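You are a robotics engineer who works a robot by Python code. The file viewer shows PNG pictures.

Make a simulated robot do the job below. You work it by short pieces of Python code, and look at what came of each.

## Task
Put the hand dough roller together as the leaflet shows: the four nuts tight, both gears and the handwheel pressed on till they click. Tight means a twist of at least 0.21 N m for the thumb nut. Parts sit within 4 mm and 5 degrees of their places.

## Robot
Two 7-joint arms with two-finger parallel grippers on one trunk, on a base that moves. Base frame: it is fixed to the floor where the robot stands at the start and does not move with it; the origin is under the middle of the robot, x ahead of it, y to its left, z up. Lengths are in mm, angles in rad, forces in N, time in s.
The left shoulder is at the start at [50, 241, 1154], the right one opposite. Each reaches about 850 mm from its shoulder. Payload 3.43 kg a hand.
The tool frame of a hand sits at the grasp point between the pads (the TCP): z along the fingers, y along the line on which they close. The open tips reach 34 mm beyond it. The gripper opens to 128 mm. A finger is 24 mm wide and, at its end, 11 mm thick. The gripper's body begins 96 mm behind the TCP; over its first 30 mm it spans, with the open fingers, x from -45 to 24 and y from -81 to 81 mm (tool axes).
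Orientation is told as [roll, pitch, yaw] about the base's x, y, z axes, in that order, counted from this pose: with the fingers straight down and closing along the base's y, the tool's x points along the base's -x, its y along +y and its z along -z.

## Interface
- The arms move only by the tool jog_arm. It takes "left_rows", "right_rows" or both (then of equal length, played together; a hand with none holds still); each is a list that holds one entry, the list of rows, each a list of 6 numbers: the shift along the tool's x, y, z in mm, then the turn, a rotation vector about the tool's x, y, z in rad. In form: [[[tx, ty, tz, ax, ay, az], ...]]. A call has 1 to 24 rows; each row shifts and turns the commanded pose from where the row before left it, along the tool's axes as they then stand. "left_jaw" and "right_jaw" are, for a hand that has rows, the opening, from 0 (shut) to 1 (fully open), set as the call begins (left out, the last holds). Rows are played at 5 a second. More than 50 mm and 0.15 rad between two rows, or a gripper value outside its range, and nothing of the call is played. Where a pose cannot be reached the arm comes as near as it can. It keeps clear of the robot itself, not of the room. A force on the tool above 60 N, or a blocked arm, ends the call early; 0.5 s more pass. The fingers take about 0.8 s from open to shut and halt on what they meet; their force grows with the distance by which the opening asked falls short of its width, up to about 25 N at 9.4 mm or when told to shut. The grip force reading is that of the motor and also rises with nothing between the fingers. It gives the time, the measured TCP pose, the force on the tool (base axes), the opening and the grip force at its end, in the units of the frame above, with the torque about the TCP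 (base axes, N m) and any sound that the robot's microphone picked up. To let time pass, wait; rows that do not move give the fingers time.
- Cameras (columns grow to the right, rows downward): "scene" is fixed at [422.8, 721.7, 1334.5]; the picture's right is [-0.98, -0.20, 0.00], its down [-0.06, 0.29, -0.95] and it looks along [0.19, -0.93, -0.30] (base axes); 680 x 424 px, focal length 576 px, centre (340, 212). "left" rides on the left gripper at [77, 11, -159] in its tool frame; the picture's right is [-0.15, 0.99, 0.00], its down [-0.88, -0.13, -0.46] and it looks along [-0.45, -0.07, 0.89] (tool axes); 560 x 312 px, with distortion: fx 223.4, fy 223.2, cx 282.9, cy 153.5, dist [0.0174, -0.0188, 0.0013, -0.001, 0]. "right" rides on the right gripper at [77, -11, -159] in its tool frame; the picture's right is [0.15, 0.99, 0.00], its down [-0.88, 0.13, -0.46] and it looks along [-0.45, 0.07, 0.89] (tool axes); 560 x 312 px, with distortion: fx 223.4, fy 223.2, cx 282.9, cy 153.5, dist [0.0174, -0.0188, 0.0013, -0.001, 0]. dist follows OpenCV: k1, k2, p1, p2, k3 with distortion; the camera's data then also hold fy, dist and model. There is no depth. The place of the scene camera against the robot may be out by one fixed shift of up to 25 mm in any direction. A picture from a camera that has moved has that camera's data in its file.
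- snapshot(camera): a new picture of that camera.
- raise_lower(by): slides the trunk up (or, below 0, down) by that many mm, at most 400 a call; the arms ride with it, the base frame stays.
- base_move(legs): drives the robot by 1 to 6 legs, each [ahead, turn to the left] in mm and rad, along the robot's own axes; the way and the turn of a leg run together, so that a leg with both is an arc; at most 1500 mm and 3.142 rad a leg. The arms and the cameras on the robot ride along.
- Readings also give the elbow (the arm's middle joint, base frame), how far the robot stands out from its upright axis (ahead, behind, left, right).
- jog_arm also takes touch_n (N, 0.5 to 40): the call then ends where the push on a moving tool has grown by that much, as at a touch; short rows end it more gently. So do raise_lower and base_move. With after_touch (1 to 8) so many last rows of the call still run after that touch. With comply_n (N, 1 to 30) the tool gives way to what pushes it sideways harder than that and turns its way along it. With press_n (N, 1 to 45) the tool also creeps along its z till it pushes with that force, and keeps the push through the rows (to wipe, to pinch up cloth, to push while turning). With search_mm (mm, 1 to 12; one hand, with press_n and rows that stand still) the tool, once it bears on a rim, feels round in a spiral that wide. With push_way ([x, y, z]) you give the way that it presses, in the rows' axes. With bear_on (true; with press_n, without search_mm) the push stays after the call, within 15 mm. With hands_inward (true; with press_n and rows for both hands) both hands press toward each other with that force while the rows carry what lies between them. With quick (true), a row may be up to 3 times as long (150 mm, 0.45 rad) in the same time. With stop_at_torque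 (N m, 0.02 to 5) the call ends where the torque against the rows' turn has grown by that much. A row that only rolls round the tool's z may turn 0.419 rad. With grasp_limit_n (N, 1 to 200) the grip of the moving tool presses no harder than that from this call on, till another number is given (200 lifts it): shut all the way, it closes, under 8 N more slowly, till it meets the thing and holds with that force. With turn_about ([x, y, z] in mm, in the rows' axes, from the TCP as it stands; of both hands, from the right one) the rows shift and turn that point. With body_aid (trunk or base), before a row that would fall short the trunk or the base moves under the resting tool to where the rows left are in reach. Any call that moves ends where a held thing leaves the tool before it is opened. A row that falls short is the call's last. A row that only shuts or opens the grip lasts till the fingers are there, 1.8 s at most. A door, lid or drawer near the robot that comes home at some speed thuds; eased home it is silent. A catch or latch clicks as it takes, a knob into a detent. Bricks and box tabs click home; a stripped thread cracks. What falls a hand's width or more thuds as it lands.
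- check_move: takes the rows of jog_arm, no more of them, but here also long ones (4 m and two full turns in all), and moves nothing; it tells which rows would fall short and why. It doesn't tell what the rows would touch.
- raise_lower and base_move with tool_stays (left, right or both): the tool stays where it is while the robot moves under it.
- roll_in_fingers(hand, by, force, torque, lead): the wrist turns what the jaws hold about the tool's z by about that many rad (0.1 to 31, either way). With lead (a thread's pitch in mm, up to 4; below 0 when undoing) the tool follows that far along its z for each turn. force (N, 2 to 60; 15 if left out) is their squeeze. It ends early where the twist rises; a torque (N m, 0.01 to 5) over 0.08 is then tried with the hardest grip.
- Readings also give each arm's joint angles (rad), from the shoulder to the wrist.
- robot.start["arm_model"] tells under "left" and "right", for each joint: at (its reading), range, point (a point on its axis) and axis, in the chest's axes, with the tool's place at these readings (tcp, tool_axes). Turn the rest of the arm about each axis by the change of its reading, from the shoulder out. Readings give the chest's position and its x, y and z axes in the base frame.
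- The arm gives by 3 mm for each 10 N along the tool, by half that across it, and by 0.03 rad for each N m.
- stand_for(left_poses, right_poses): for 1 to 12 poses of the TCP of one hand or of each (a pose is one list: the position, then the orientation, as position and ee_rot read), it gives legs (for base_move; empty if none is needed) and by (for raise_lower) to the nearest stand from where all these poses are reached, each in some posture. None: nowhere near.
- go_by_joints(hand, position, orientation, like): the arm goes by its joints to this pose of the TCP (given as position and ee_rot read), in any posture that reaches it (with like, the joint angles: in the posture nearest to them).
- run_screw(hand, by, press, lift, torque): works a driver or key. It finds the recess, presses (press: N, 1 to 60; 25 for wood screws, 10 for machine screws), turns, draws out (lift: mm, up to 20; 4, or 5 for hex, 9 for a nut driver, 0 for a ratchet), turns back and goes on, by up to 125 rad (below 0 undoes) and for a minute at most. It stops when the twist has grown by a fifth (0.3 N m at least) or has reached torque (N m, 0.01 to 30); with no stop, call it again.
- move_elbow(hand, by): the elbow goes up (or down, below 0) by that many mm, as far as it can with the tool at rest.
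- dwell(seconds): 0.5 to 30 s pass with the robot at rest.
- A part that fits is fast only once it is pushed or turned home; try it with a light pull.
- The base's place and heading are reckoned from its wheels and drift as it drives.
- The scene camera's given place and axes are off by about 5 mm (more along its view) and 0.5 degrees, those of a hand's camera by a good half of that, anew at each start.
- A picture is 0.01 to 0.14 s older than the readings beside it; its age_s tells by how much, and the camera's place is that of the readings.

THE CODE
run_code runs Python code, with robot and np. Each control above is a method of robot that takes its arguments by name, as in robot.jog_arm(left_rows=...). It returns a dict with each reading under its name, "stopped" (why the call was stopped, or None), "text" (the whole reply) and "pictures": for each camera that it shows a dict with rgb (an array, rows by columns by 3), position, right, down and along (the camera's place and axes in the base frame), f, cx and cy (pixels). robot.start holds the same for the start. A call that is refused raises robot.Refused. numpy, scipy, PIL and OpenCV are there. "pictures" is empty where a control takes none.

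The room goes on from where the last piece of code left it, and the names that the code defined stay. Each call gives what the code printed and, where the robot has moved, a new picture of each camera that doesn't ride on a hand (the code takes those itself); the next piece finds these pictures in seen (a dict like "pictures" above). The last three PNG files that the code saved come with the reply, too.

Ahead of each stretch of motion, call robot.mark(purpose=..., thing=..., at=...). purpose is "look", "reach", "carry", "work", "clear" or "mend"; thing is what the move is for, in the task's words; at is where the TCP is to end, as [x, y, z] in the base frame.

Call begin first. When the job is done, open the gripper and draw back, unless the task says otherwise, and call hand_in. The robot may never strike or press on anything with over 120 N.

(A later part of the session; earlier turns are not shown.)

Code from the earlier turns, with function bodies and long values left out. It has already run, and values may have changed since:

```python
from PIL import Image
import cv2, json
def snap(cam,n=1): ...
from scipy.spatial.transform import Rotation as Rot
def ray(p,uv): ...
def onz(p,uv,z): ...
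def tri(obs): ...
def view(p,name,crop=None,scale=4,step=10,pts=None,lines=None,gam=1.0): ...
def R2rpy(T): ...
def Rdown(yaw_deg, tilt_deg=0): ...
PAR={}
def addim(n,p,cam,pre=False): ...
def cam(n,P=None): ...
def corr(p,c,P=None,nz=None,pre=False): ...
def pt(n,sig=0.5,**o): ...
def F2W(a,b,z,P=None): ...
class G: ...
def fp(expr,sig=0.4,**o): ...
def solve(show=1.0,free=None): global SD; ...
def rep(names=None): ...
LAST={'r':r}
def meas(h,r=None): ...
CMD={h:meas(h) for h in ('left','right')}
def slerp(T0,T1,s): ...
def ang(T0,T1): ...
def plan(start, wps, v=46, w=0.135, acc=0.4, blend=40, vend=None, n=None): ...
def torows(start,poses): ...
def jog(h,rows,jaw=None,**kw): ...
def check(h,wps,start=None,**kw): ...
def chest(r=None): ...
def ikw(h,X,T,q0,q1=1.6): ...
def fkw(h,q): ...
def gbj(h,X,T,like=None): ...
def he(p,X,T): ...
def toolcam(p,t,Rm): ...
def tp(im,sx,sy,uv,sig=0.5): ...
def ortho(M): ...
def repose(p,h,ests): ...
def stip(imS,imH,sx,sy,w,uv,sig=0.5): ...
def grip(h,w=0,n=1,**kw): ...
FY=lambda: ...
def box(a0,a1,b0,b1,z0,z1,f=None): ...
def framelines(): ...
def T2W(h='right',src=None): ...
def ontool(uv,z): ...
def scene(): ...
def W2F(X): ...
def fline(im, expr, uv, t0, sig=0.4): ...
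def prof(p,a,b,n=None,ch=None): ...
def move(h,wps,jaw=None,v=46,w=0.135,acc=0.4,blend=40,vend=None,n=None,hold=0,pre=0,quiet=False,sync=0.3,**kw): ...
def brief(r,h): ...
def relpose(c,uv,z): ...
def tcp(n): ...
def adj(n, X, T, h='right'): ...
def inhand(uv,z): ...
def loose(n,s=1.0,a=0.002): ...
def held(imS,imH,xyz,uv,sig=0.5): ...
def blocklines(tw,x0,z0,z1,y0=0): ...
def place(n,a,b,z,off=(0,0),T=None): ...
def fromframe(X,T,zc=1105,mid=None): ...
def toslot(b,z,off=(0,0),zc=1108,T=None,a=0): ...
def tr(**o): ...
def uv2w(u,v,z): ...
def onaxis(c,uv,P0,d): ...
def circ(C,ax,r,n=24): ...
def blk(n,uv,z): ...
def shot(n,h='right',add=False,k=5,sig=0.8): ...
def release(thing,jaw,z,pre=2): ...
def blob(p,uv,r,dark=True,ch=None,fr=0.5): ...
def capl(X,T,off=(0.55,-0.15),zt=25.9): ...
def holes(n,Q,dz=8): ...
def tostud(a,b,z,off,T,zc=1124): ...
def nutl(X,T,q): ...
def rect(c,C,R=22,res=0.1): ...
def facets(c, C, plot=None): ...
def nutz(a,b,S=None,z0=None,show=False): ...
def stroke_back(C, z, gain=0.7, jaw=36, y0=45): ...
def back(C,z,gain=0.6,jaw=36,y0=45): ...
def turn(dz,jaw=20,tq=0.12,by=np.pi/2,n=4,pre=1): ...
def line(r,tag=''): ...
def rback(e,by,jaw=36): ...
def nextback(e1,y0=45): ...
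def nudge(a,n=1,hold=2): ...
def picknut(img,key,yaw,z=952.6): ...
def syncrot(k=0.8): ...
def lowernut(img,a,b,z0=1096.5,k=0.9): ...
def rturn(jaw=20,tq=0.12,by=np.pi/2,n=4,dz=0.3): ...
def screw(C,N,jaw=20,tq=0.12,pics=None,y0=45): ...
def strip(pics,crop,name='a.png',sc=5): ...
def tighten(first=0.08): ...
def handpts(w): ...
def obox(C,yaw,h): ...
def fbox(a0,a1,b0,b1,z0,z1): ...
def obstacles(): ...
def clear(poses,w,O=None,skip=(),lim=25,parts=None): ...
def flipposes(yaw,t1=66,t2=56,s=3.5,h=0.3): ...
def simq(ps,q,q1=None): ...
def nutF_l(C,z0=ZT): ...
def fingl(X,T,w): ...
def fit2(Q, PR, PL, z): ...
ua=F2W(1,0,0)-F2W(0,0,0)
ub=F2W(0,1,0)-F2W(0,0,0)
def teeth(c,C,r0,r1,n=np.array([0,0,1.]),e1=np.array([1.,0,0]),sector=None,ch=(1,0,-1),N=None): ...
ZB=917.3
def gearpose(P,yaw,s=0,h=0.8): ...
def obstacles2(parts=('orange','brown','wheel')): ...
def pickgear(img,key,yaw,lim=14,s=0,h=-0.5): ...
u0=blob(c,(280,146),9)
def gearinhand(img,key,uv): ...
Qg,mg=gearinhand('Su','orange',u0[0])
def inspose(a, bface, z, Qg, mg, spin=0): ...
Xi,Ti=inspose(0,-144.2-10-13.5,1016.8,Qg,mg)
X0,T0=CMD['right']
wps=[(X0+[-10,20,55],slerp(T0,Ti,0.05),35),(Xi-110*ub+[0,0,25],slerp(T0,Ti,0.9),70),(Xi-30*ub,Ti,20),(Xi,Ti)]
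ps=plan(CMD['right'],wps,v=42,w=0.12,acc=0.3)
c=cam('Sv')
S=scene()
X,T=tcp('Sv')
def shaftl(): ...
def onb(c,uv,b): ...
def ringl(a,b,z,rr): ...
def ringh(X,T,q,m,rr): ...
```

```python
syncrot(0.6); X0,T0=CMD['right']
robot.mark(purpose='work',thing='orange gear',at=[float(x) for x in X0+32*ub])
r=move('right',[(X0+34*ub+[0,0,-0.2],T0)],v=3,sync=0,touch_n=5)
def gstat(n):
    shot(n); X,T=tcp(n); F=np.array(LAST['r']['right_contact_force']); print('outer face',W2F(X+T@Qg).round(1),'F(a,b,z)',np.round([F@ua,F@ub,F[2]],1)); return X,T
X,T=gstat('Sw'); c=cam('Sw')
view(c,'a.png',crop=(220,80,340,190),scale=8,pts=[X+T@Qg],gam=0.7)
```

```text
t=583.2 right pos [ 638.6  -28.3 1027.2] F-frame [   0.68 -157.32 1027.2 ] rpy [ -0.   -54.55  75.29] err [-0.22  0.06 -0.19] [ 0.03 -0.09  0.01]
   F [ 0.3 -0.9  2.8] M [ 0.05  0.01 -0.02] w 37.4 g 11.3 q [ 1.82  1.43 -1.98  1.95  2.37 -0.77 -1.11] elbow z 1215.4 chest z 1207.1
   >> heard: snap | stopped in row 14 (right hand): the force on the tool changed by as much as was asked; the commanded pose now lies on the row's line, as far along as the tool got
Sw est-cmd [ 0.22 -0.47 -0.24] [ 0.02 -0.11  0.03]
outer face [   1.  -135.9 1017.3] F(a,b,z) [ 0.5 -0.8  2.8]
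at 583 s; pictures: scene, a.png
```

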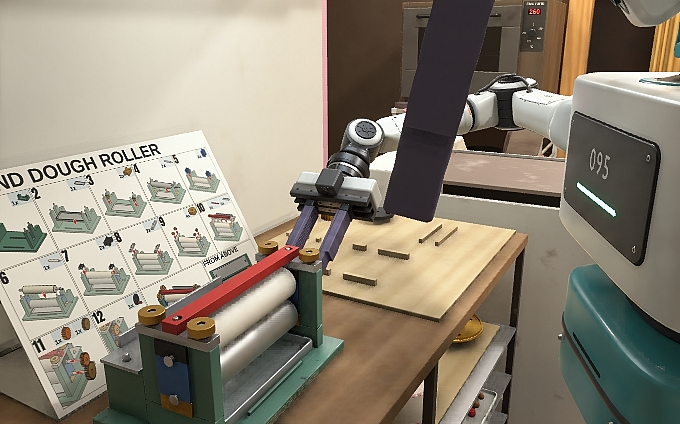

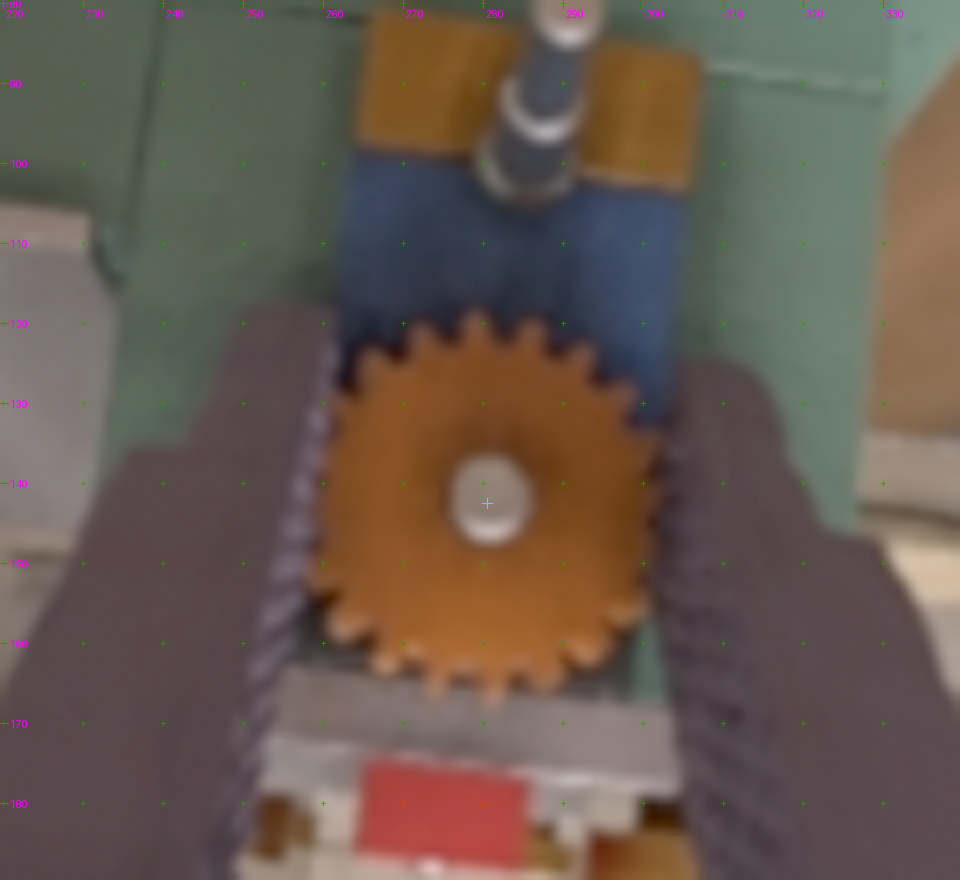

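```python
S2=scene()
Image.fromarray(np.hstack([cv2.resize(p['rgb'][325:424,135:235],None,fx=6,fy=6,interpolation=cv2.INTER_CUBIC) for p in (S,S2)])).save('a.png')
Image.fromarray(np.hstack([cv2.resize(p['rgb'][245:345,250:350],None,fx=6,fy=6,interpolation=cv2.INTER_CUBIC) for p in (S,S2)])).save('b.png')
def shift(p,q,crop):
    x0,y0,x1,y1=crop; a=p['rgb'][y0:y1,x0:x1].astype(np.float32).mean(2); b=q['rgb'][y0:y1,x0:x1].astype(np.float32).mean(2)
    Wm=np.eye(2,3,dtype=np.float32); cc,Wm=cv2.findTransformECC(a,b,Wm,cv2.MOTION_TRANSLATION,(3,100,1e-6),None,1); return Wm[:,2].round(2),round(cc,3)
print('frame L',shift(S,S2,(195,310,225,360)),'frame R',shift(S,S2,(305,325,350,360)),'upper shaft end',shift(S,S2,(163,351,178,367)))
Sref=S
```

```text
frame L (array([-0.  ,  0.01], dtype=float32), 0.999) frame R (array([-0.1 ,  0.02], dtype=float32), 0.952) upper shaft end (array([-1.83,  1.26], dtype=float32), 0.886)
at 583 s; pictures: a.png, b.png
```

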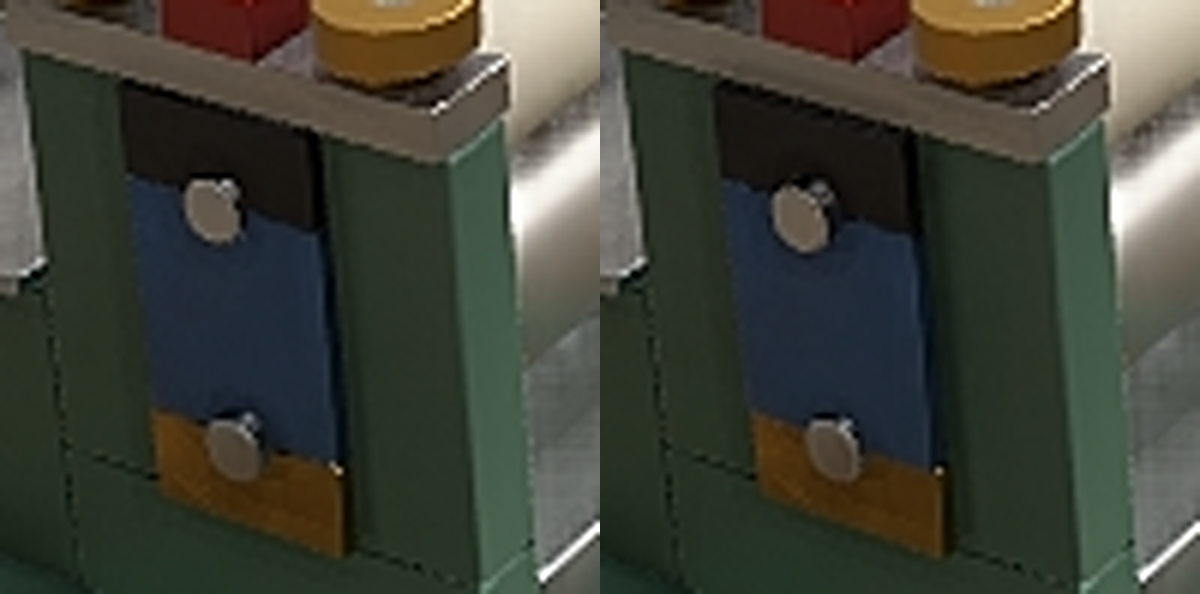

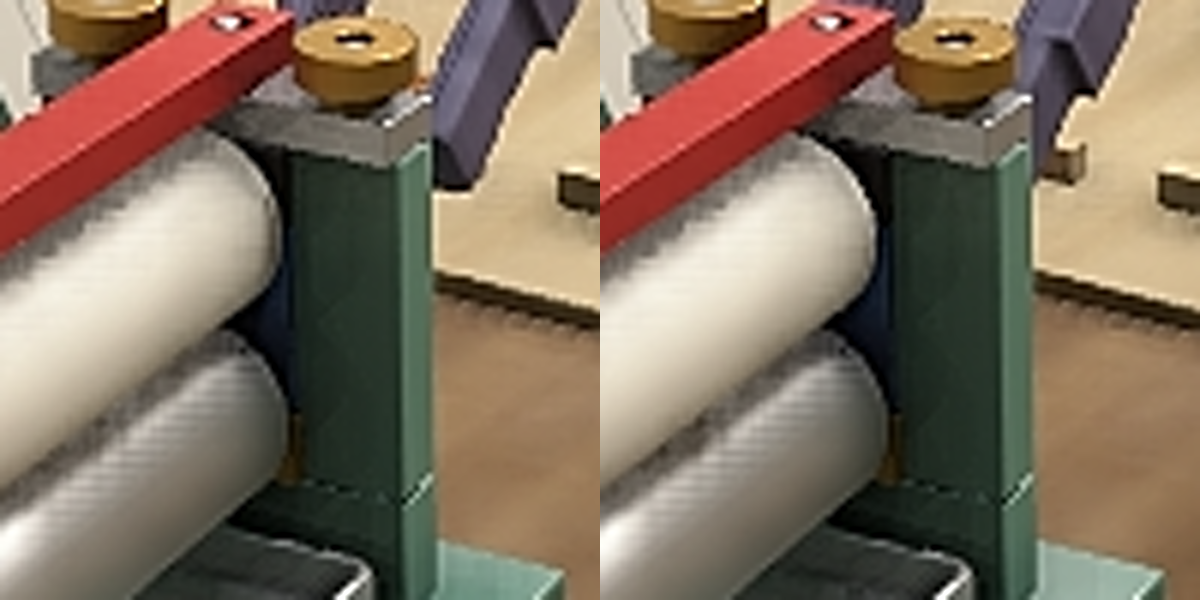

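```python
X0,T0=CMD['right']; robot.mark(purpose='work',thing='orange gear',at=[float(x) for x in X0-3.2*ub])
r=move('right',[(X0-3.2*ub,T0)],v=1.5,sync=0,touch_n=6)
X,T=gstat('Sx'); S2=scene(); print('upper shaft end',shift(Sref,S2,(163,351,178,367)))
Image.fromarray(np.hstack([cv2.resize(p['rgb'][340:380,150:190],None,fx=12,fy=12,interpolation=cv2.INTER_CUBIC) for p in (Sref,S2)])).save('a.png')
view(cam('Sx'),'b.png',crop=(240,100,320,180),scale=10,gam=0.7)
```

```text
t=584.6 right pos [ 638.4  -32.3 1026.6] F-frame [   1.5  -161.24 1026.6 ] rpy [  0.23 -54.43  75.11] err [ 0.22 -0.48 -0.6 ] [-0.05  0.07  0.03]
   F [-0.6  1.8  1.3] M [ 0.05 -0.02  0.03] w 37.4 g 12.7 q [ 1.82  1.44 -1.98  1.94  2.38 -0.78 -1.11] elbow z 1212.5 chest z 1207.0
Sx est-cmd [-0.52 -0.53  0.1 ] [0.01 0.03 0.04]
outer face [   0.7 -139.7 1017.4] F(a,b,z) [-1.   1.6  1.3]
upper shaft end (array([0.21, 0.35], dtype=float32), 0.853)
at 585 s; pictures: scene, a.png, b.png
```

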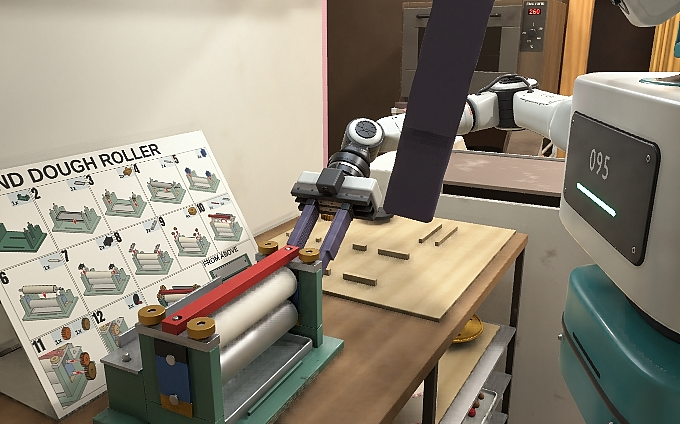

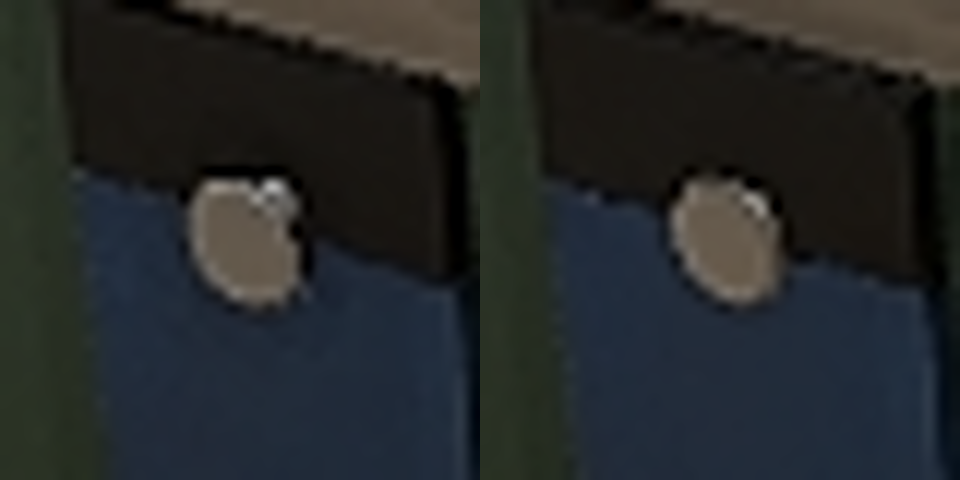

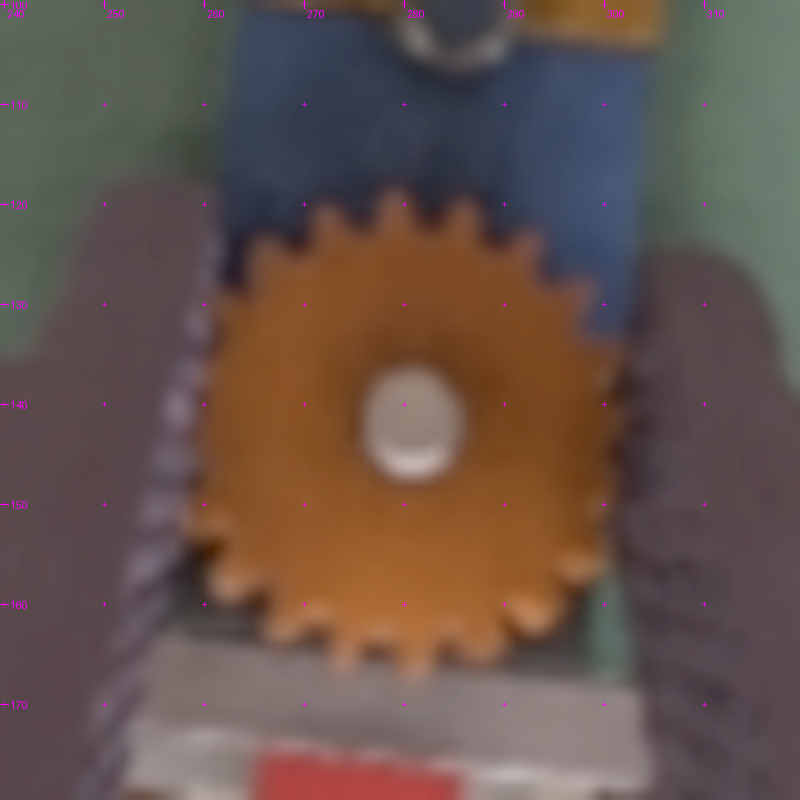

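```python
syncrot(0.6); X0,T0=CMD['right']
X1,T1=gearpose(PAR['brown'],-42.5); Xp=X1+[0,0,28]
robot.mark(purpose='clear',thing='orange gear',at=[float(x) for x in X0-40*ub])
r=move('right',[(X0-36*ub+[0,0,8],T0)],jaw=63,pre=1,v=22,vend=0.9,sync=0,quiet=True,grasp_limit_n=200); pO=snap('right',4)
X0,T0=CMD['right']; robot.mark(purpose='reach',thing='brown gear',at=[float(x) for x in X1])
wps=[(X0-90*ub+[0,0,15],slerp(T0,T1,0.12),50),(Xp+[-10,15,50],T1,35),(Xp,T1)]
ps=plan(CMD['right'],wps,v=48,w=0.135); clear(ps,63,obstacles2(('brown','wheel')),lim=25); rc=check('right',wps,v=48,w=0.135)
assert 'every row' in rc['text']
r=move('right',wps,v=48,w=0.135,sync=0)
shot('Sy',add=True); c=cam('Sy')
view(c,'a.png',crop=(200,60,380,200),scale=6,pts=[PAR[k] for k in ['brown','wheel']])
view(pO,'b.png',crop=(210,60,350,190),scale=7,step=0,gam=0.7)
```

```text
clear: {('finger', 'brown'): (16.1, 16), ('finger', 'rails'): (16.6, 16)} of 17
17 rows: every row is in reach
t=590.2 right pos [ 705.8 -551.5  980.1] F-frame [ 198.82 -646.19  980.1 ] rpy [ -0.06  34.89 137.28] err [-0.67  0.61 -1.06] [ 0.11  0.05 -0.19]
   F [-0.1  0.1 -0.2] M [0.02 0.   0.01] w 63.5 g 0.1 q [ 1.59  1.5  -1.71  1.19  1.25 -0.95 -2.46] elbow z 1206.7 chest z 1208.6
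Sy est-cmd [-0.77  0.59 -0.98] [ 0.1   0.03 -0.2 ]
at 590 s; pictures: scene, a.png, b.png
```

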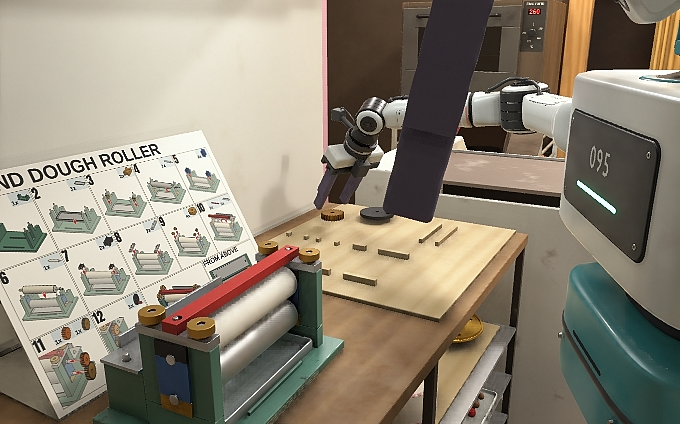

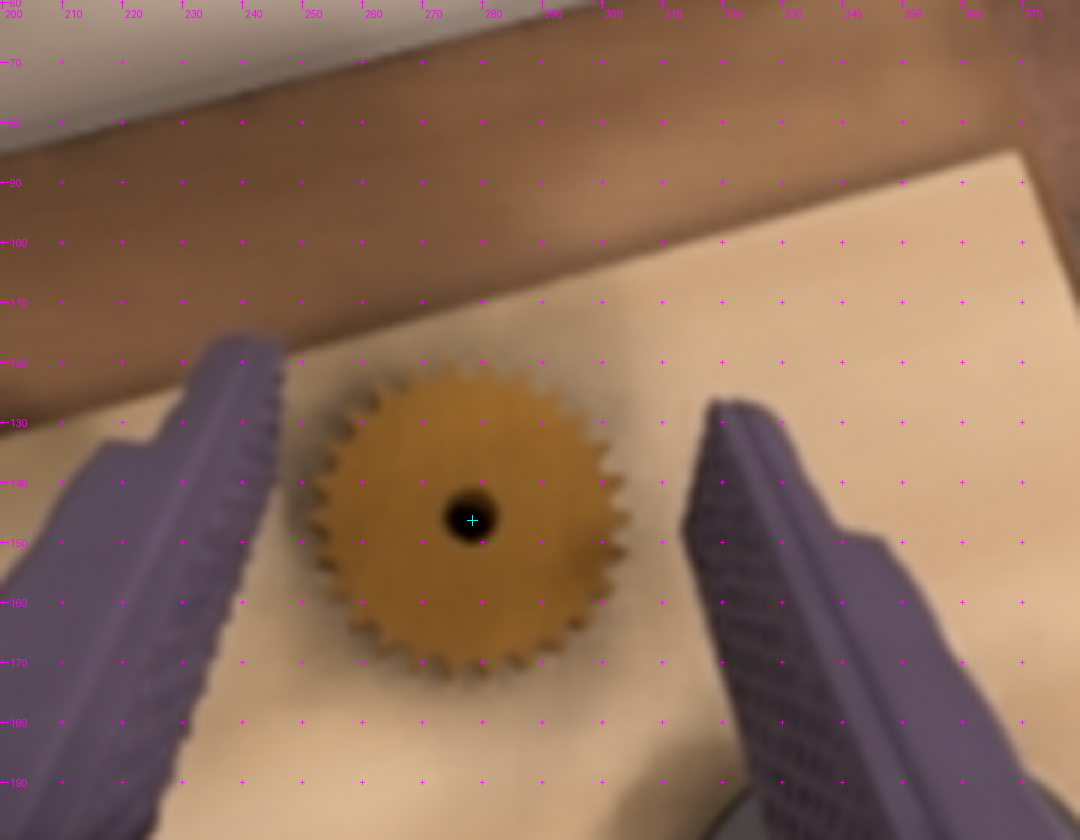

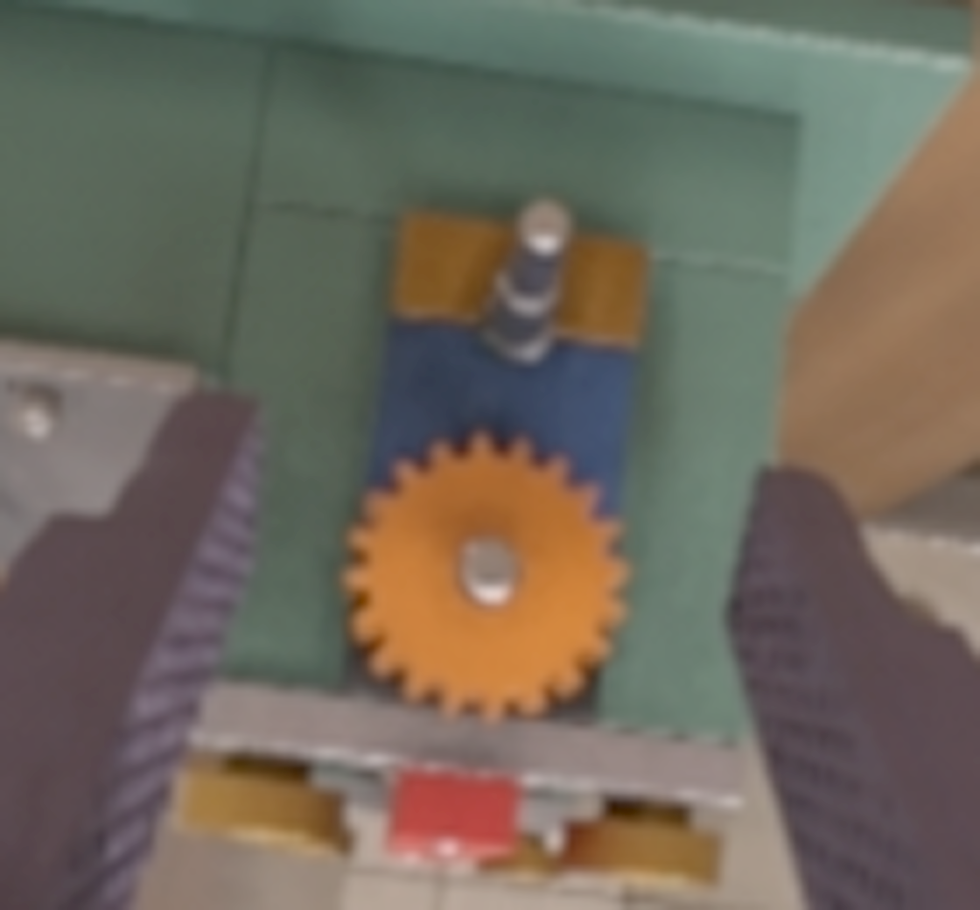

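```python
pt('brown',0.4,Sy=blob(c,(278.2,145.7),8)[0]); solve(1.5); print(PAR['brown'],PAR['n_Sy'])
pickgear('Sy','brown',-42.5,h=-0.2)
shot('Sz',add=True); c=cam('Sz'); u0=blob(c,(280,143),9); print(u0); Qg,mg=gearinhand('Sz','brown',u0[0])
X0,T0=CMD['right']; robot.mark(purpose='carry',thing='brown gear',at=[float(X0[0]),float(X0[1]),float(X0[2]+14)])
r=move('right',[(X0+[0,0,14],T0)],v=8,sync=0); p1=snap('right',4); print(blob(p1,u0[0],9))
Image.fromarray(np.hstack([cv2.resize(p['rgb'][105:185,240:320],None,fx=8,fy=8,interpolation=cv2.INTER_CUBIC) for p in (c,p1)])).save('a.png')
Xi,Ti=inspose(-0.6,-165-10-13.2,971.6,Qg,mg); syncrot(0.6); X0,T0=CMD['right']
wps=[(X0+[-10,20,50],slerp(T0,Ti,0.05),35),(Xi-120*ub+[0,0,50],slerp(T0,Ti,0.85),70),(Xi-30*ub,Ti,20),(Xi,Ti)]
ps=plan(CMD['right'],wps,v=42,w=0.12,acc=0.3); clear(ps,50,obstacles2(('wheel',)),lim=45); check('right',wps,v=42,w=0.12,acc=0.3)
```

```text
rms 0.2732698050538859
[ 713.93 -558.81  930.27] [-0.39  0.01 -0.04  0.    0.   -0.  ]
corr [  1.17  -0.5  -28.18]
t=592.2 right pos [ 707.7 -551.5  952.5] F-frame [ 200.61 -645.73  952.5 ] rpy [ -0.23  35.01 137.51] err [0.68 0.63 0.3 ] [ 0.23 -0.1  -0.04]
   F [-0.4  0.5  2.1] M [-0.05  0.04 -0.02] w 63.4 g 0.1 q [ 1.52  1.49 -1.74  1.16  1.27 -0.86 -2.44] elbow z 1204.1 chest z 1208.6
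t=593.6 right pos [ 708.2 -552.7  952.3] F-frame [ 201.4  -646.76  952.3 ] rpy [  0.06  35.07 137.68] err [ 1.18 -0.57  0.1 ] [ 0.01  0.02 -0.03]
   F [-1.5 -0.3  2.6] M [-0.01  0.03  0.02] w 50.4 g 12.4 q [ 1.52  1.49 -1.74  1.16  1.26 -0.86 -2.44] elbow z 1202.9 chest z 1208.6
Sz est-cmd [0.55 0.33 0.21] [-0.04 -0.01 -0.01]
(array([280.28, 142.69]), np.float64(10.142671065405988))
in hand [-4.88  0.01 23.58] model [-4.97  0.75 23.52] axis [-0.58 -0.    0.82] 35.115824555866794
t=594.7 right pos [ 707.3 -553.6  965.2] F-frame [ 200.76 -647.86  965.2 ] rpy [  0.06  35.07 137.68] err [-0.16 -1.74 -1.17] [ 0.01  0.02 -0.03]
   F [-0.1 -0.1 -2.5] M [-0.01  0.05  0.01] w 50.4 g 12.9 q [ 1.54  1.49 -1.72  1.17  1.26 -0.9  -2.46] elbow z 1204.2 chest z 1208.6
(array([280.23, 142.76]), np.float64(10.110255298496165))
clear: {('finger', 'rails'): (10.7, 0), ('finger', 'board'): (22.5, 0), ('finger', 'shaftL'): (22.6, 19), ('finger', 'wheel'): (23.0, 0), ('finger', 'table'): (29.8, 0)} of 20
20 rows: every row is in reach
at 595 s; pictures: scene, a.png
```

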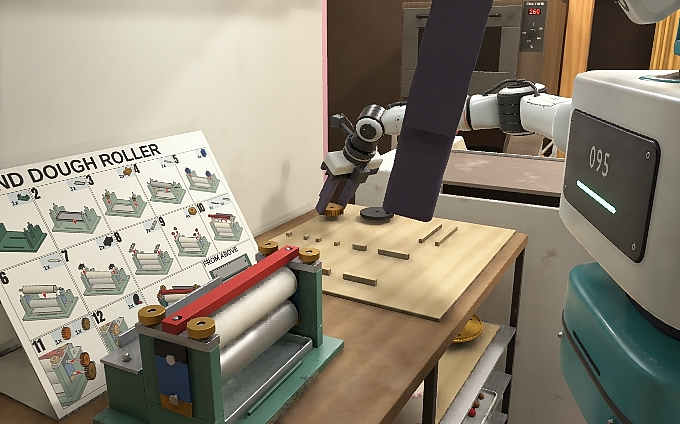

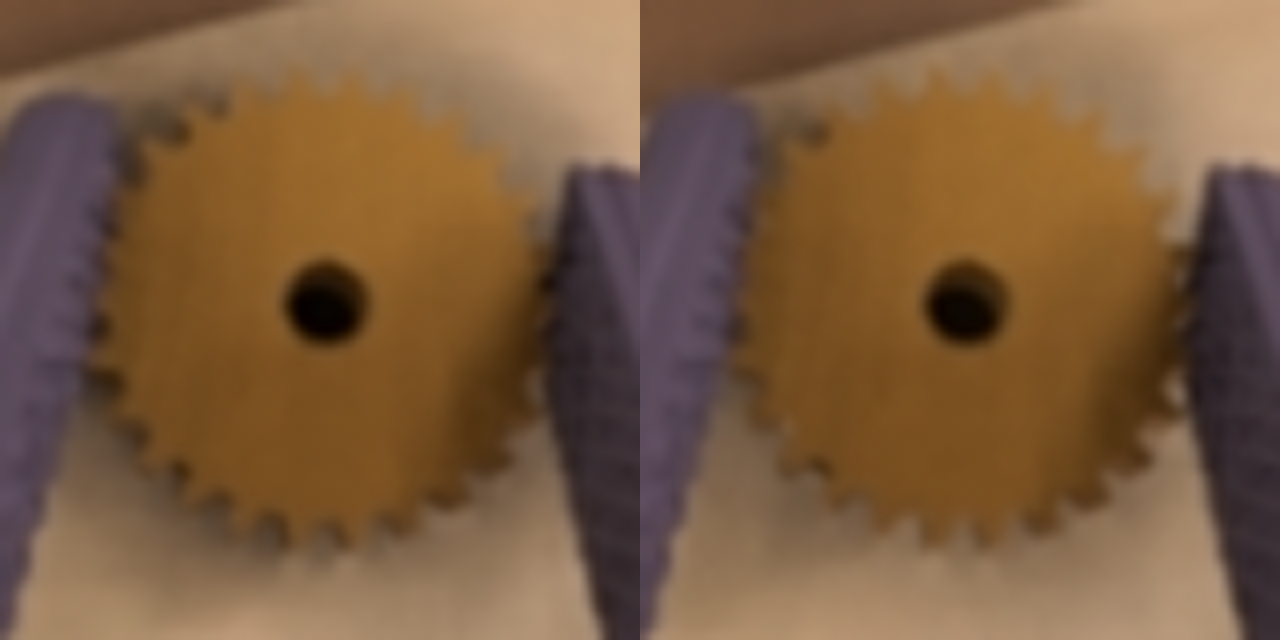

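```python
robot.mark(purpose='carry',thing='brown gear',at=[float(x) for x in Xi+20*ub])
r=move('right',wps,v=42,w=0.12,acc=0.3,sync=0)
shot('Ta',add=True); c=cam('Ta'); X,T=tcp('Ta'); print('face',W2F(X+T@Qg),'axis',W2F(F2W(0,0,0)+T@mg))
view(c,'a.png',crop=(210,80,350,210),scale=8,lines=framelines()+[ringl(0.7,-143.6,1017.5,4)],pts=[X+T@Qg],gam=0.7)
view(c,'b.png',crop=(268,130,293,156),scale=36,step=5,gam=0.6,lines=[ringl(-0.6,-164.8,971.7,3.3),ringh(X,T,Qg,mg,4.75),ringh(X,T,Qg+13.5*mg,mg,4.75)])
```

```text
t=596.7 right pos [ 665.6 -426.6 1017.7] F-frame [ 128.12 -535.65 1017.7 ] rpy [-11.46   8.59 118.14] err [ 0.59  0.33 -3.28] [ 0.57 -0.21 -0.37]
   F [ 0.3  0.6 -0.1] M [ 0.   -0.04  0.01] w 25.3 g 0.0 q [ 1.62  1.53 -1.5   1.36  1.52 -1.44 -2.13] elbow z 1211.9 chest z 1208.6
   >> stopped in row 8 (right hand): the held thing left the tool; the commanded pose is now the measured one
Ta est-cmd [ 0.17  1.71 -2.4 ] [ 0.54 -0.23 -0.32]
face [ 129.87 -530.35  995.11] axis [-0.19  0.44 -0.88]
at 597 s; pictures: scene, a.png, b.png
```

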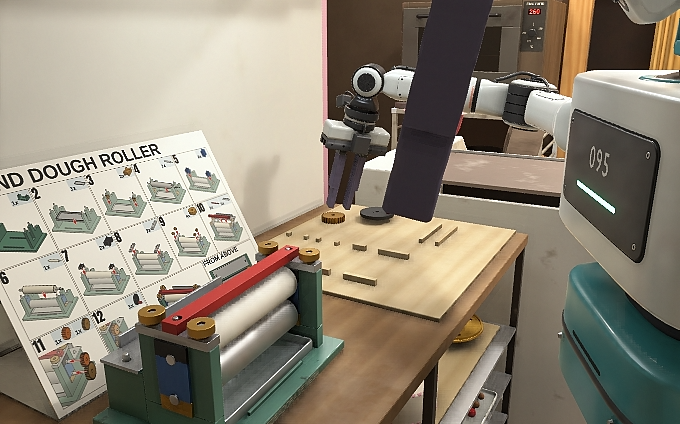

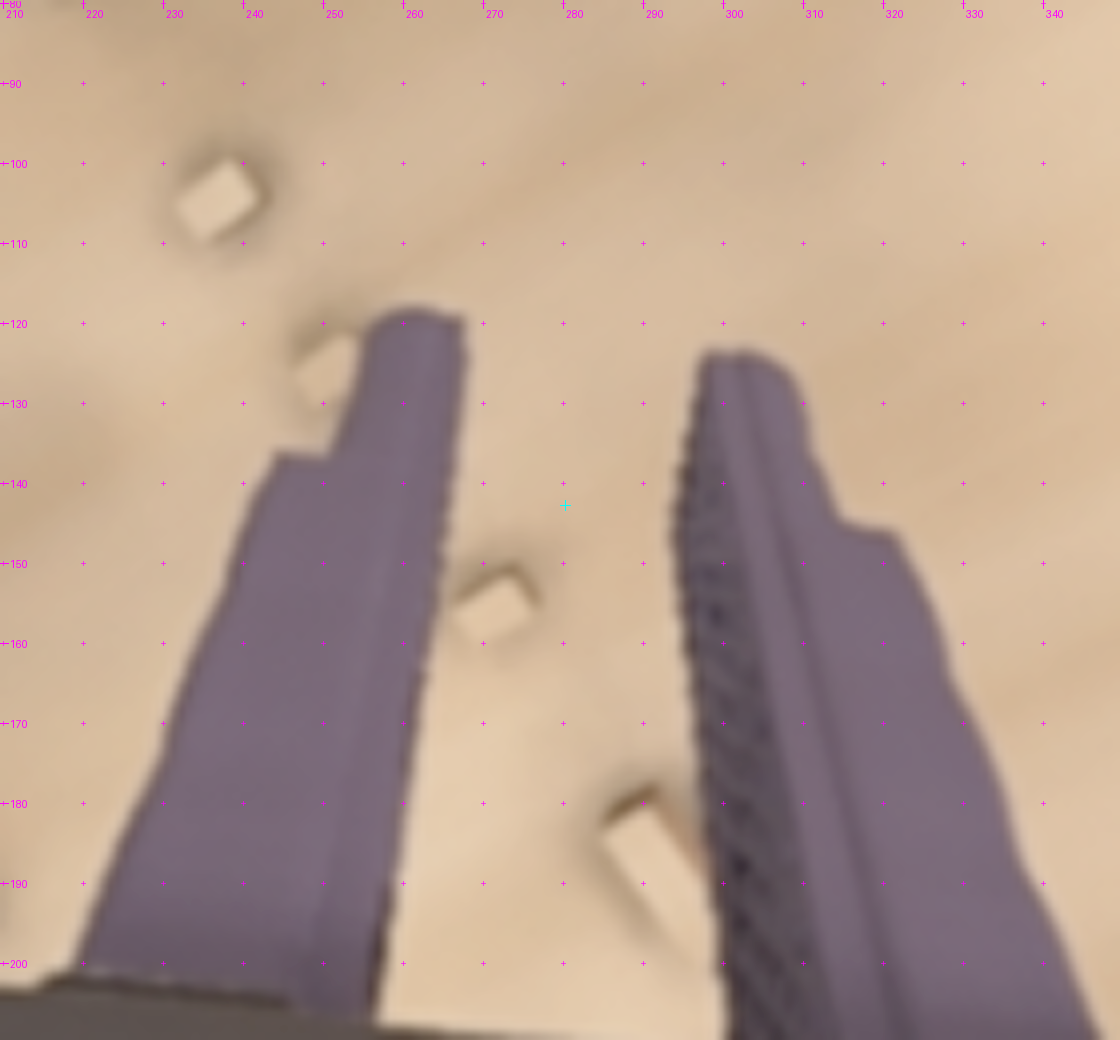

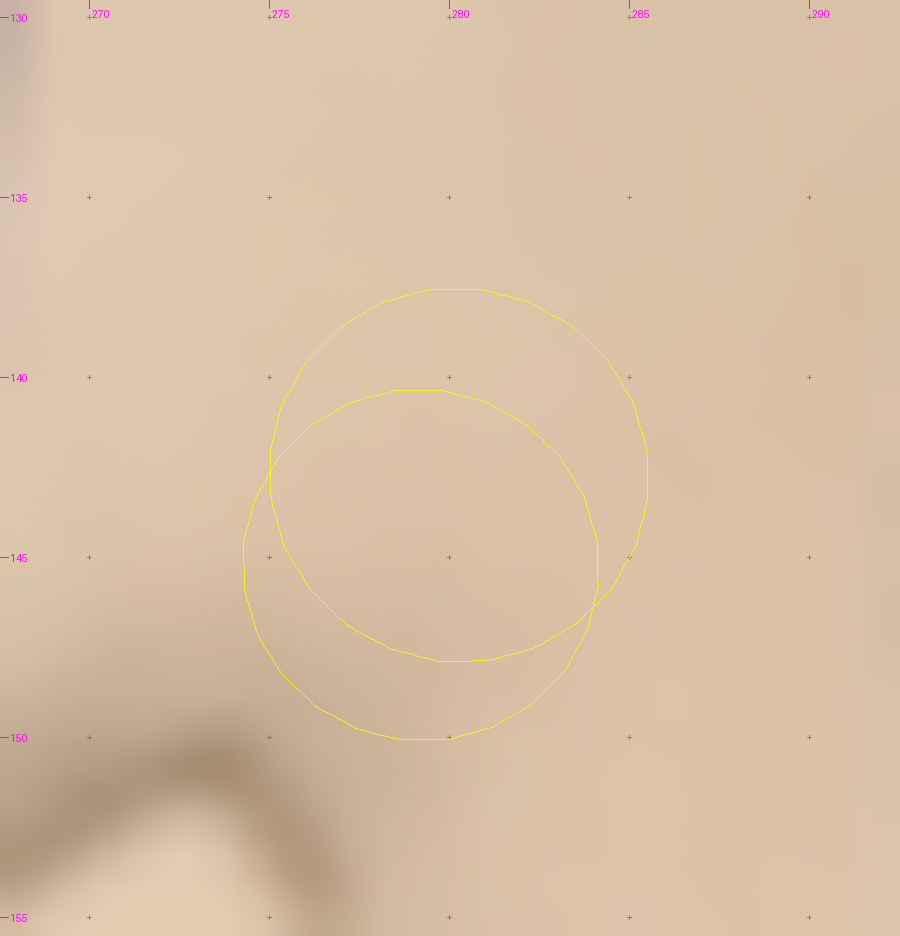

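```python
S=scene(); view(S,'a.png',crop=(305,190,400,240),scale=12,pts=[PAR['brown'],PAR['wheel']])
view(c,'b.png',scale=2,step=50)
print(onz(S,[blob(S,(333,214.5),3.5)[0]],930.3))
```

```text
[ 709.95 -546.68  930.3 ]
at 598 s; pictures: a.png, b.png
```

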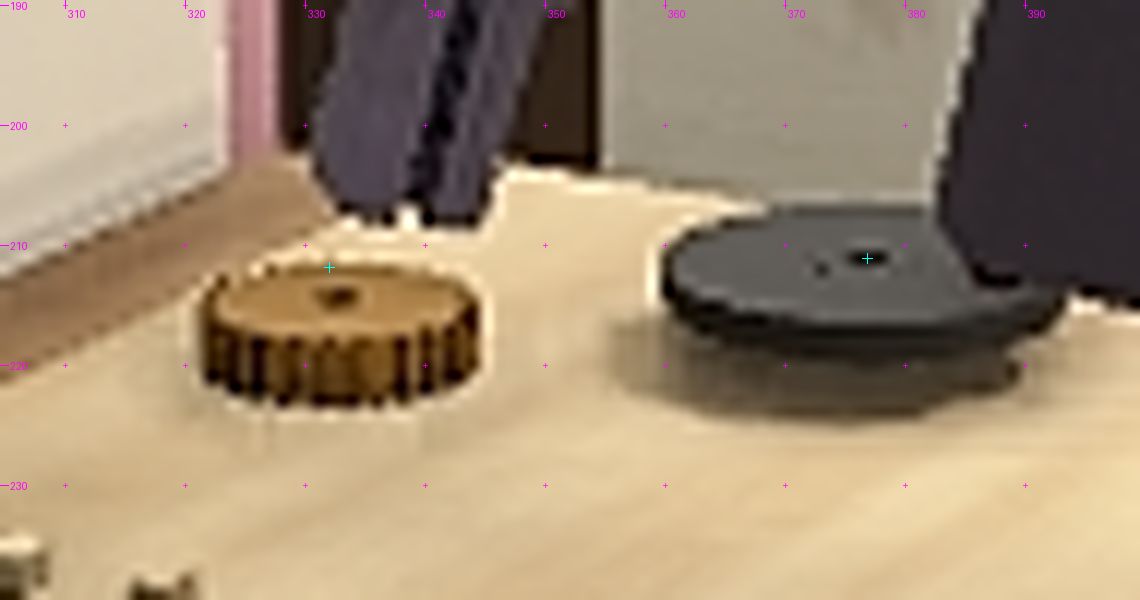

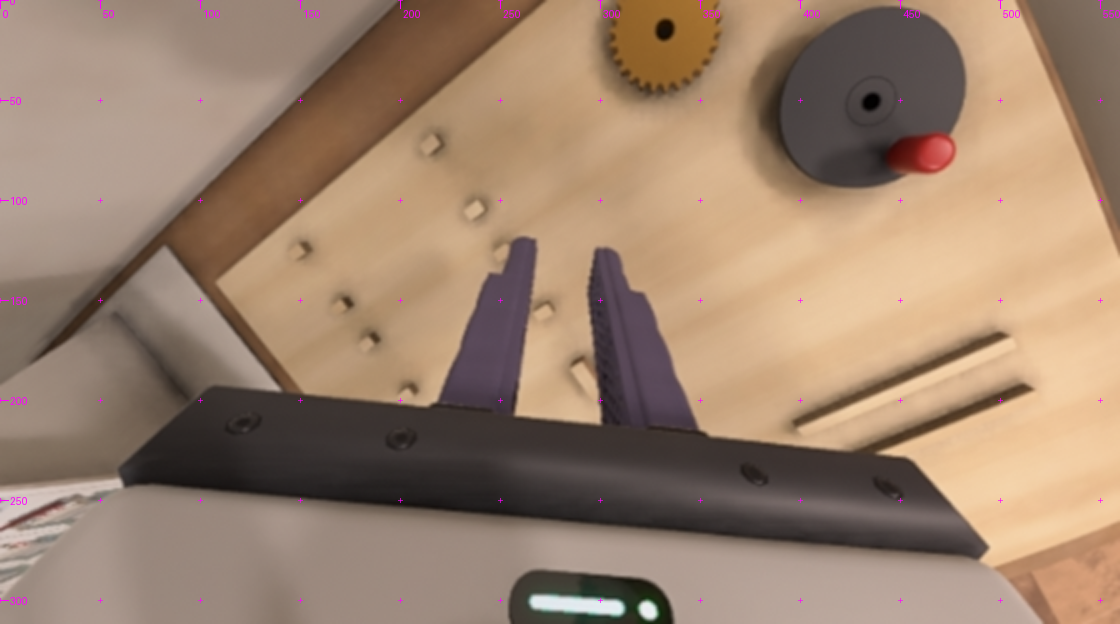

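```python
pt('brown2',0.5,S=blob(S,(333,214.5),3.5)[0],Ta=blob(c,(332.3,15),9)[0]); pt('wheel',0.5,Ta=blob(c,(435.6,51),8)[0]); solve(1.5); print(PAR['brown2'])
PAR_b=PAR['brown2']
def gearposeD(P,yaw,al,s=-8,h=0.8):
    # camera-down slanted pick: the lowest finger corner is the +x one
    d=np.array([np.cos(np.radians(yaw)),np.sin(np.radians(yaw)),0]); T=Rdown(yaw,al)
    return np.array([P[0],P[1],ZB+h])+s*d-T@np.array([12,0,34.4]),T
def insposeG(a,bface,z,Qg,mg,up):
    T=Rdown(FY()-90,-70) if up else Rdown(FY()+90,55)
    v=T@mg; ax=np.cross(v,ub); T=Rot.from_rotvec(ax/np.linalg.norm(ax)*np.arcsin(np.linalg.norm(ax))).as_matrix()@T
    return F2W(a,bface,z)-T@Qg,T
CMD['right']=meas('right')
for al in (15,18,22):
    X1,T1=gearposeD(PAR_b,-45,al); Qg_=T1.T@(PAR_b-X1); mg_=-T1.T@np.array([0,0,1.]); print(al,Qg_)
    qq,e,a,PP=ikw('right',X1,T1,np.array([1.5,1.2,-1.5,0.6,1.5,-1.2,0.3]),1.5); print('  pick',qq,round(e,1))
    for bf in (-190,-135):
        Xi,Ti=insposeG(-0.6,bf,971.6,Qg_,mg_,True)
        for q1 in (1.5,1.9,2.2):
            qq,e,a,PP=ikw('right',Xi,Ti,np.array([q1,1.4,-2.2,1.8,2.7,-0.8,1.3]),q1); print('  ins',bf,qq,round(e,1),PP[3].round(0))
    clear([(Xi,Ti)],50,obstacles2(('wheel',)),lim=40)
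    wq=[(X1+[0,0,60],T1,30),(X1,T1,0),(X1+[-10,20,60],T1,30),(Xi-150*ub+[0,0,40],slerp(T1,Ti,0.85),60),(Xi,Ti)]; check('right',wq)
```

```text
rms 0.2723441743795727
[ 707.72 -538.27  932.94]
15 [ 0.43 -0.   22.14]
  pick [ 1.5   1.22 -1.57  0.67  1.51 -1.27  0.36] 0.0
  ins -190 [ 1.15  1.49 -1.68  1.7   2.84 -0.91  1.12] 46.8 [ 317. -379. 1188.]
  ins -190 [ 1.4   1.48 -1.94  1.69  2.84 -0.92  1.09] 53.5 [ 321. -378. 1193.]
  ins -190 [ 1.51  1.48 -2.07  1.69  2.84 -0.92  1.08] 57.0 [ 322. -378. 1196.]
  ins -135 [ 0.87  1.39 -1.34  1.77  2.84 -0.75  1.23] 22.8 [ 336. -371. 1164.]
  ins -135 [ 1.05  1.4  -1.53  1.77  2.84 -0.75  1.19] 32.2 [ 340. -371. 1172.]
  ins -135 [ 1.14  1.4  -1.64  1.76  2.84 -0.75  1.16] 37.3 [ 343. -370. 1176.]
clear: {('finger', 'postR'): (2.2, 0), ('finger', 'wallR'): (11.8, 0), ('finger', 'plate'): (15.1, 0), ('finger', 'shaftL'): (20.4, 0), ('finger', 'rollers'): (25.2, 0), ('finger', 'shaftU'): (32.3, 0), ('finger', 'base'): (33.4, 0)} of 1
40 rows: every row is in reach
18 [-0.19 -0.   22.76]
  pick [ 1.5   1.3  -1.59  0.82  1.48 -1.21  0.45] 0.0
  ins -190 [ 1.28  1.51 -1.77  1.74  2.84 -0.87  1.2 ] 31.3 [ 314. -380. 1193.]
  ins -190 [ 1.55  1.5  -2.06  1.73  2.84 -0.87  1.17] 37.5 [ 317. -379. 1198.]
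  ins -190 [ 1.65  1.49 -2.17  1.73  2.84 -0.87  1.16] 40.2 [ 318. -379. 1200.]
  ins -135 [ 1.05  1.41 -1.5   1.81  2.84 -0.72  1.3 ] 13.9 [ 338. -372. 1175.]
  ins -135 [ 1.22  1.41 -1.69  1.8   2.84 -0.71  1.26] 22.2 [ 341. -371. 1182.]
  ins -135 [ 1.3   1.41 -1.78  1.8   2.84 -0.71  1.24] 26.3 [ 343. -371. 1186.]
clear: {('finger', 'postR'): (2.2, 0), ('finger', 'wallR'): (11.8, 0), ('finger', 'plate'): (15.0, 0), ('finger', 'shaftL'): (20.4, 0), ('finger', 'rollers'): (25.2, 0), ('finger', 'shaftU'): (31.0, 0), ('finger', 'base'): (33.8, 0)} of 1
40 rows: every row is in reach
22 [-0.97 -0.   23.64]
  pick [ 1.5   1.37 -1.61  0.97  1.42 -1.14  0.56] 0.0
  ins -190 [ 1.41  1.52 -1.85  1.78  2.84 -0.83  1.33] 9.1 [ 310. -381. 1197.]
  ins -190 [ 1.73  1.51 -2.19  1.78  2.84 -0.83  1.3 ] 14.8 [ 313. -381. 1202.]
  ins -190 [ 1.84  1.51 -2.31  1.78  2.84 -0.83  1.29] 17.4 [ 314. -380. 1205.]
  ins -135 [ 1.28  1.42 -1.71  1.84  2.84 -0.68  1.42] 0.1 [ 339. -372. 1187.]
  ins -135 [ 1.46  1.41 -1.91  1.84  2.84 -0.68  1.37] 8.4 [ 343. -372. 1195.]
  ins -135 [ 1.55  1.41 -2.    1.84  2.84 -0.67  1.35] 12.6 [ 344. -371. 1198.]
clear: {('finger', 'postR'): (2.2, 0), ('finger', 'wallR'): (11.8, 0), ('finger', 'plate'): (15.0, 0), ('finger', 'shaftL'): (20.4, 0), ('finger', 'rollers'): (25.2, 0), ('finger', 'shaftU'): (29.2, 0), ('finger', 'base'): (34.3, 0)} of 1
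40 rows: every row is in reach
at 598 s; pictures: scene
```

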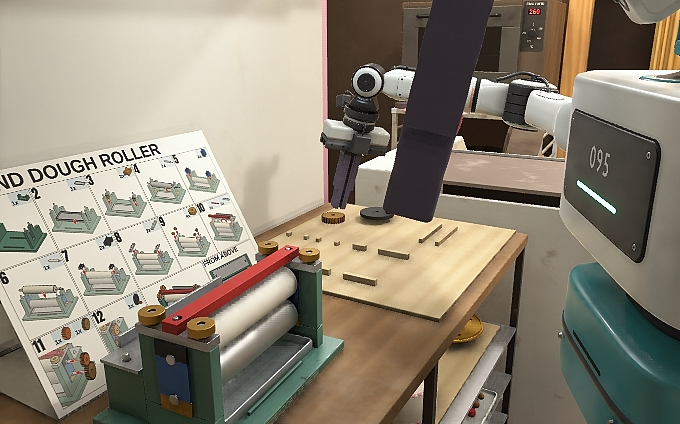

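```python
AL=25
Pb=np.array([709,-543,930.3]); X1,T1=gearpose(Pb,-45,s=-5.5); Xp=X1+[0,0,28]; X0,T0=CMD['right']
Qg_=T1.T@(Pb-X1); mg_=-T1.T@np.array([0,0,1.]); print(Qg_)
for bf in (-190,-135):
    Xi,Ti=insposeG(-0.6,bf,971.6,Qg_,mg_,False); clear([(Xi,Ti)],50,obstacles2(('wheel',)),lim=30)
    print(ikw('right',Xi,Ti,np.array([1.6,1.4,-2.0,1.8,2.7,-0.8,-1.6]),1.6)[:2])
robot.mark(purpose='mend',thing='brown gear',at=[float(x) for x in X1])
wps=[(Xp+[-5,10,25],T1,20),(Xp,T1)]; rc=check('right',wps,v=36,w=0.135); assert 'every row' in rc['text']
r=move('right',wps,jaw=63,v=36,w=0.135,sync=0,grasp_limit_n=200)
shot('Tb',add=True); c=cam('Tb')
view(c,'a.png',crop=(200,60,380,200),scale=6,pts=[Pb,PAR['wheel']])
```

```text
[-1.86 -0.   25.67]
clear: {('cam', 'rails'): (17.2, 0), ('finger', 'shaftL'): (23.9, 0), ('cam', 'board'): (29.4, 0)} of 1
(array([ 1.56,  1.53, -1.97,  1.8 ,  2.81, -0.82, -1.73]), np.float64(4.2251908630869667e-13))
clear: {('finger', 'postR'): (4.8, 0), ('finger', 'wallR'): (12.6, 0), ('finger', 'plate'): (16.0, 0), ('cam', 'rails'): (17.2, 0), ('finger', 'shaftL'): (20.4, 0), ('finger', 'rollers'): (27.8, 0), ('cam', 'board'): (29.4, 0)} of 1
(array([ 1.46,  1.42, -1.87,  1.86,  2.78, -0.67, -1.65]), np.float64(2.49399488080602e-13))
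6 rows: every row is in reach
t=599.1 right pos [ 703.2 -534.5  984.4] F-frame [ 191.93 -630.43  984.4 ] rpy [  0.34  24.92 135.33] err [0.68 2.02 2.05] [-0.17  0.27  0.19]
   F [ 0.5  0.4 -1. ] M [-0.02  0.02  0.01] w 62.7 g 0.0 q [ 1.5   1.41 -1.52  1.04  1.33 -1.18 -2.56] elbow z 1203.6 chest z 1208.6
Tb est-cmd [1.16 2.38 1.71] [-0.22  0.24  0.17]
at 599 s; pictures: scene, a.png
```

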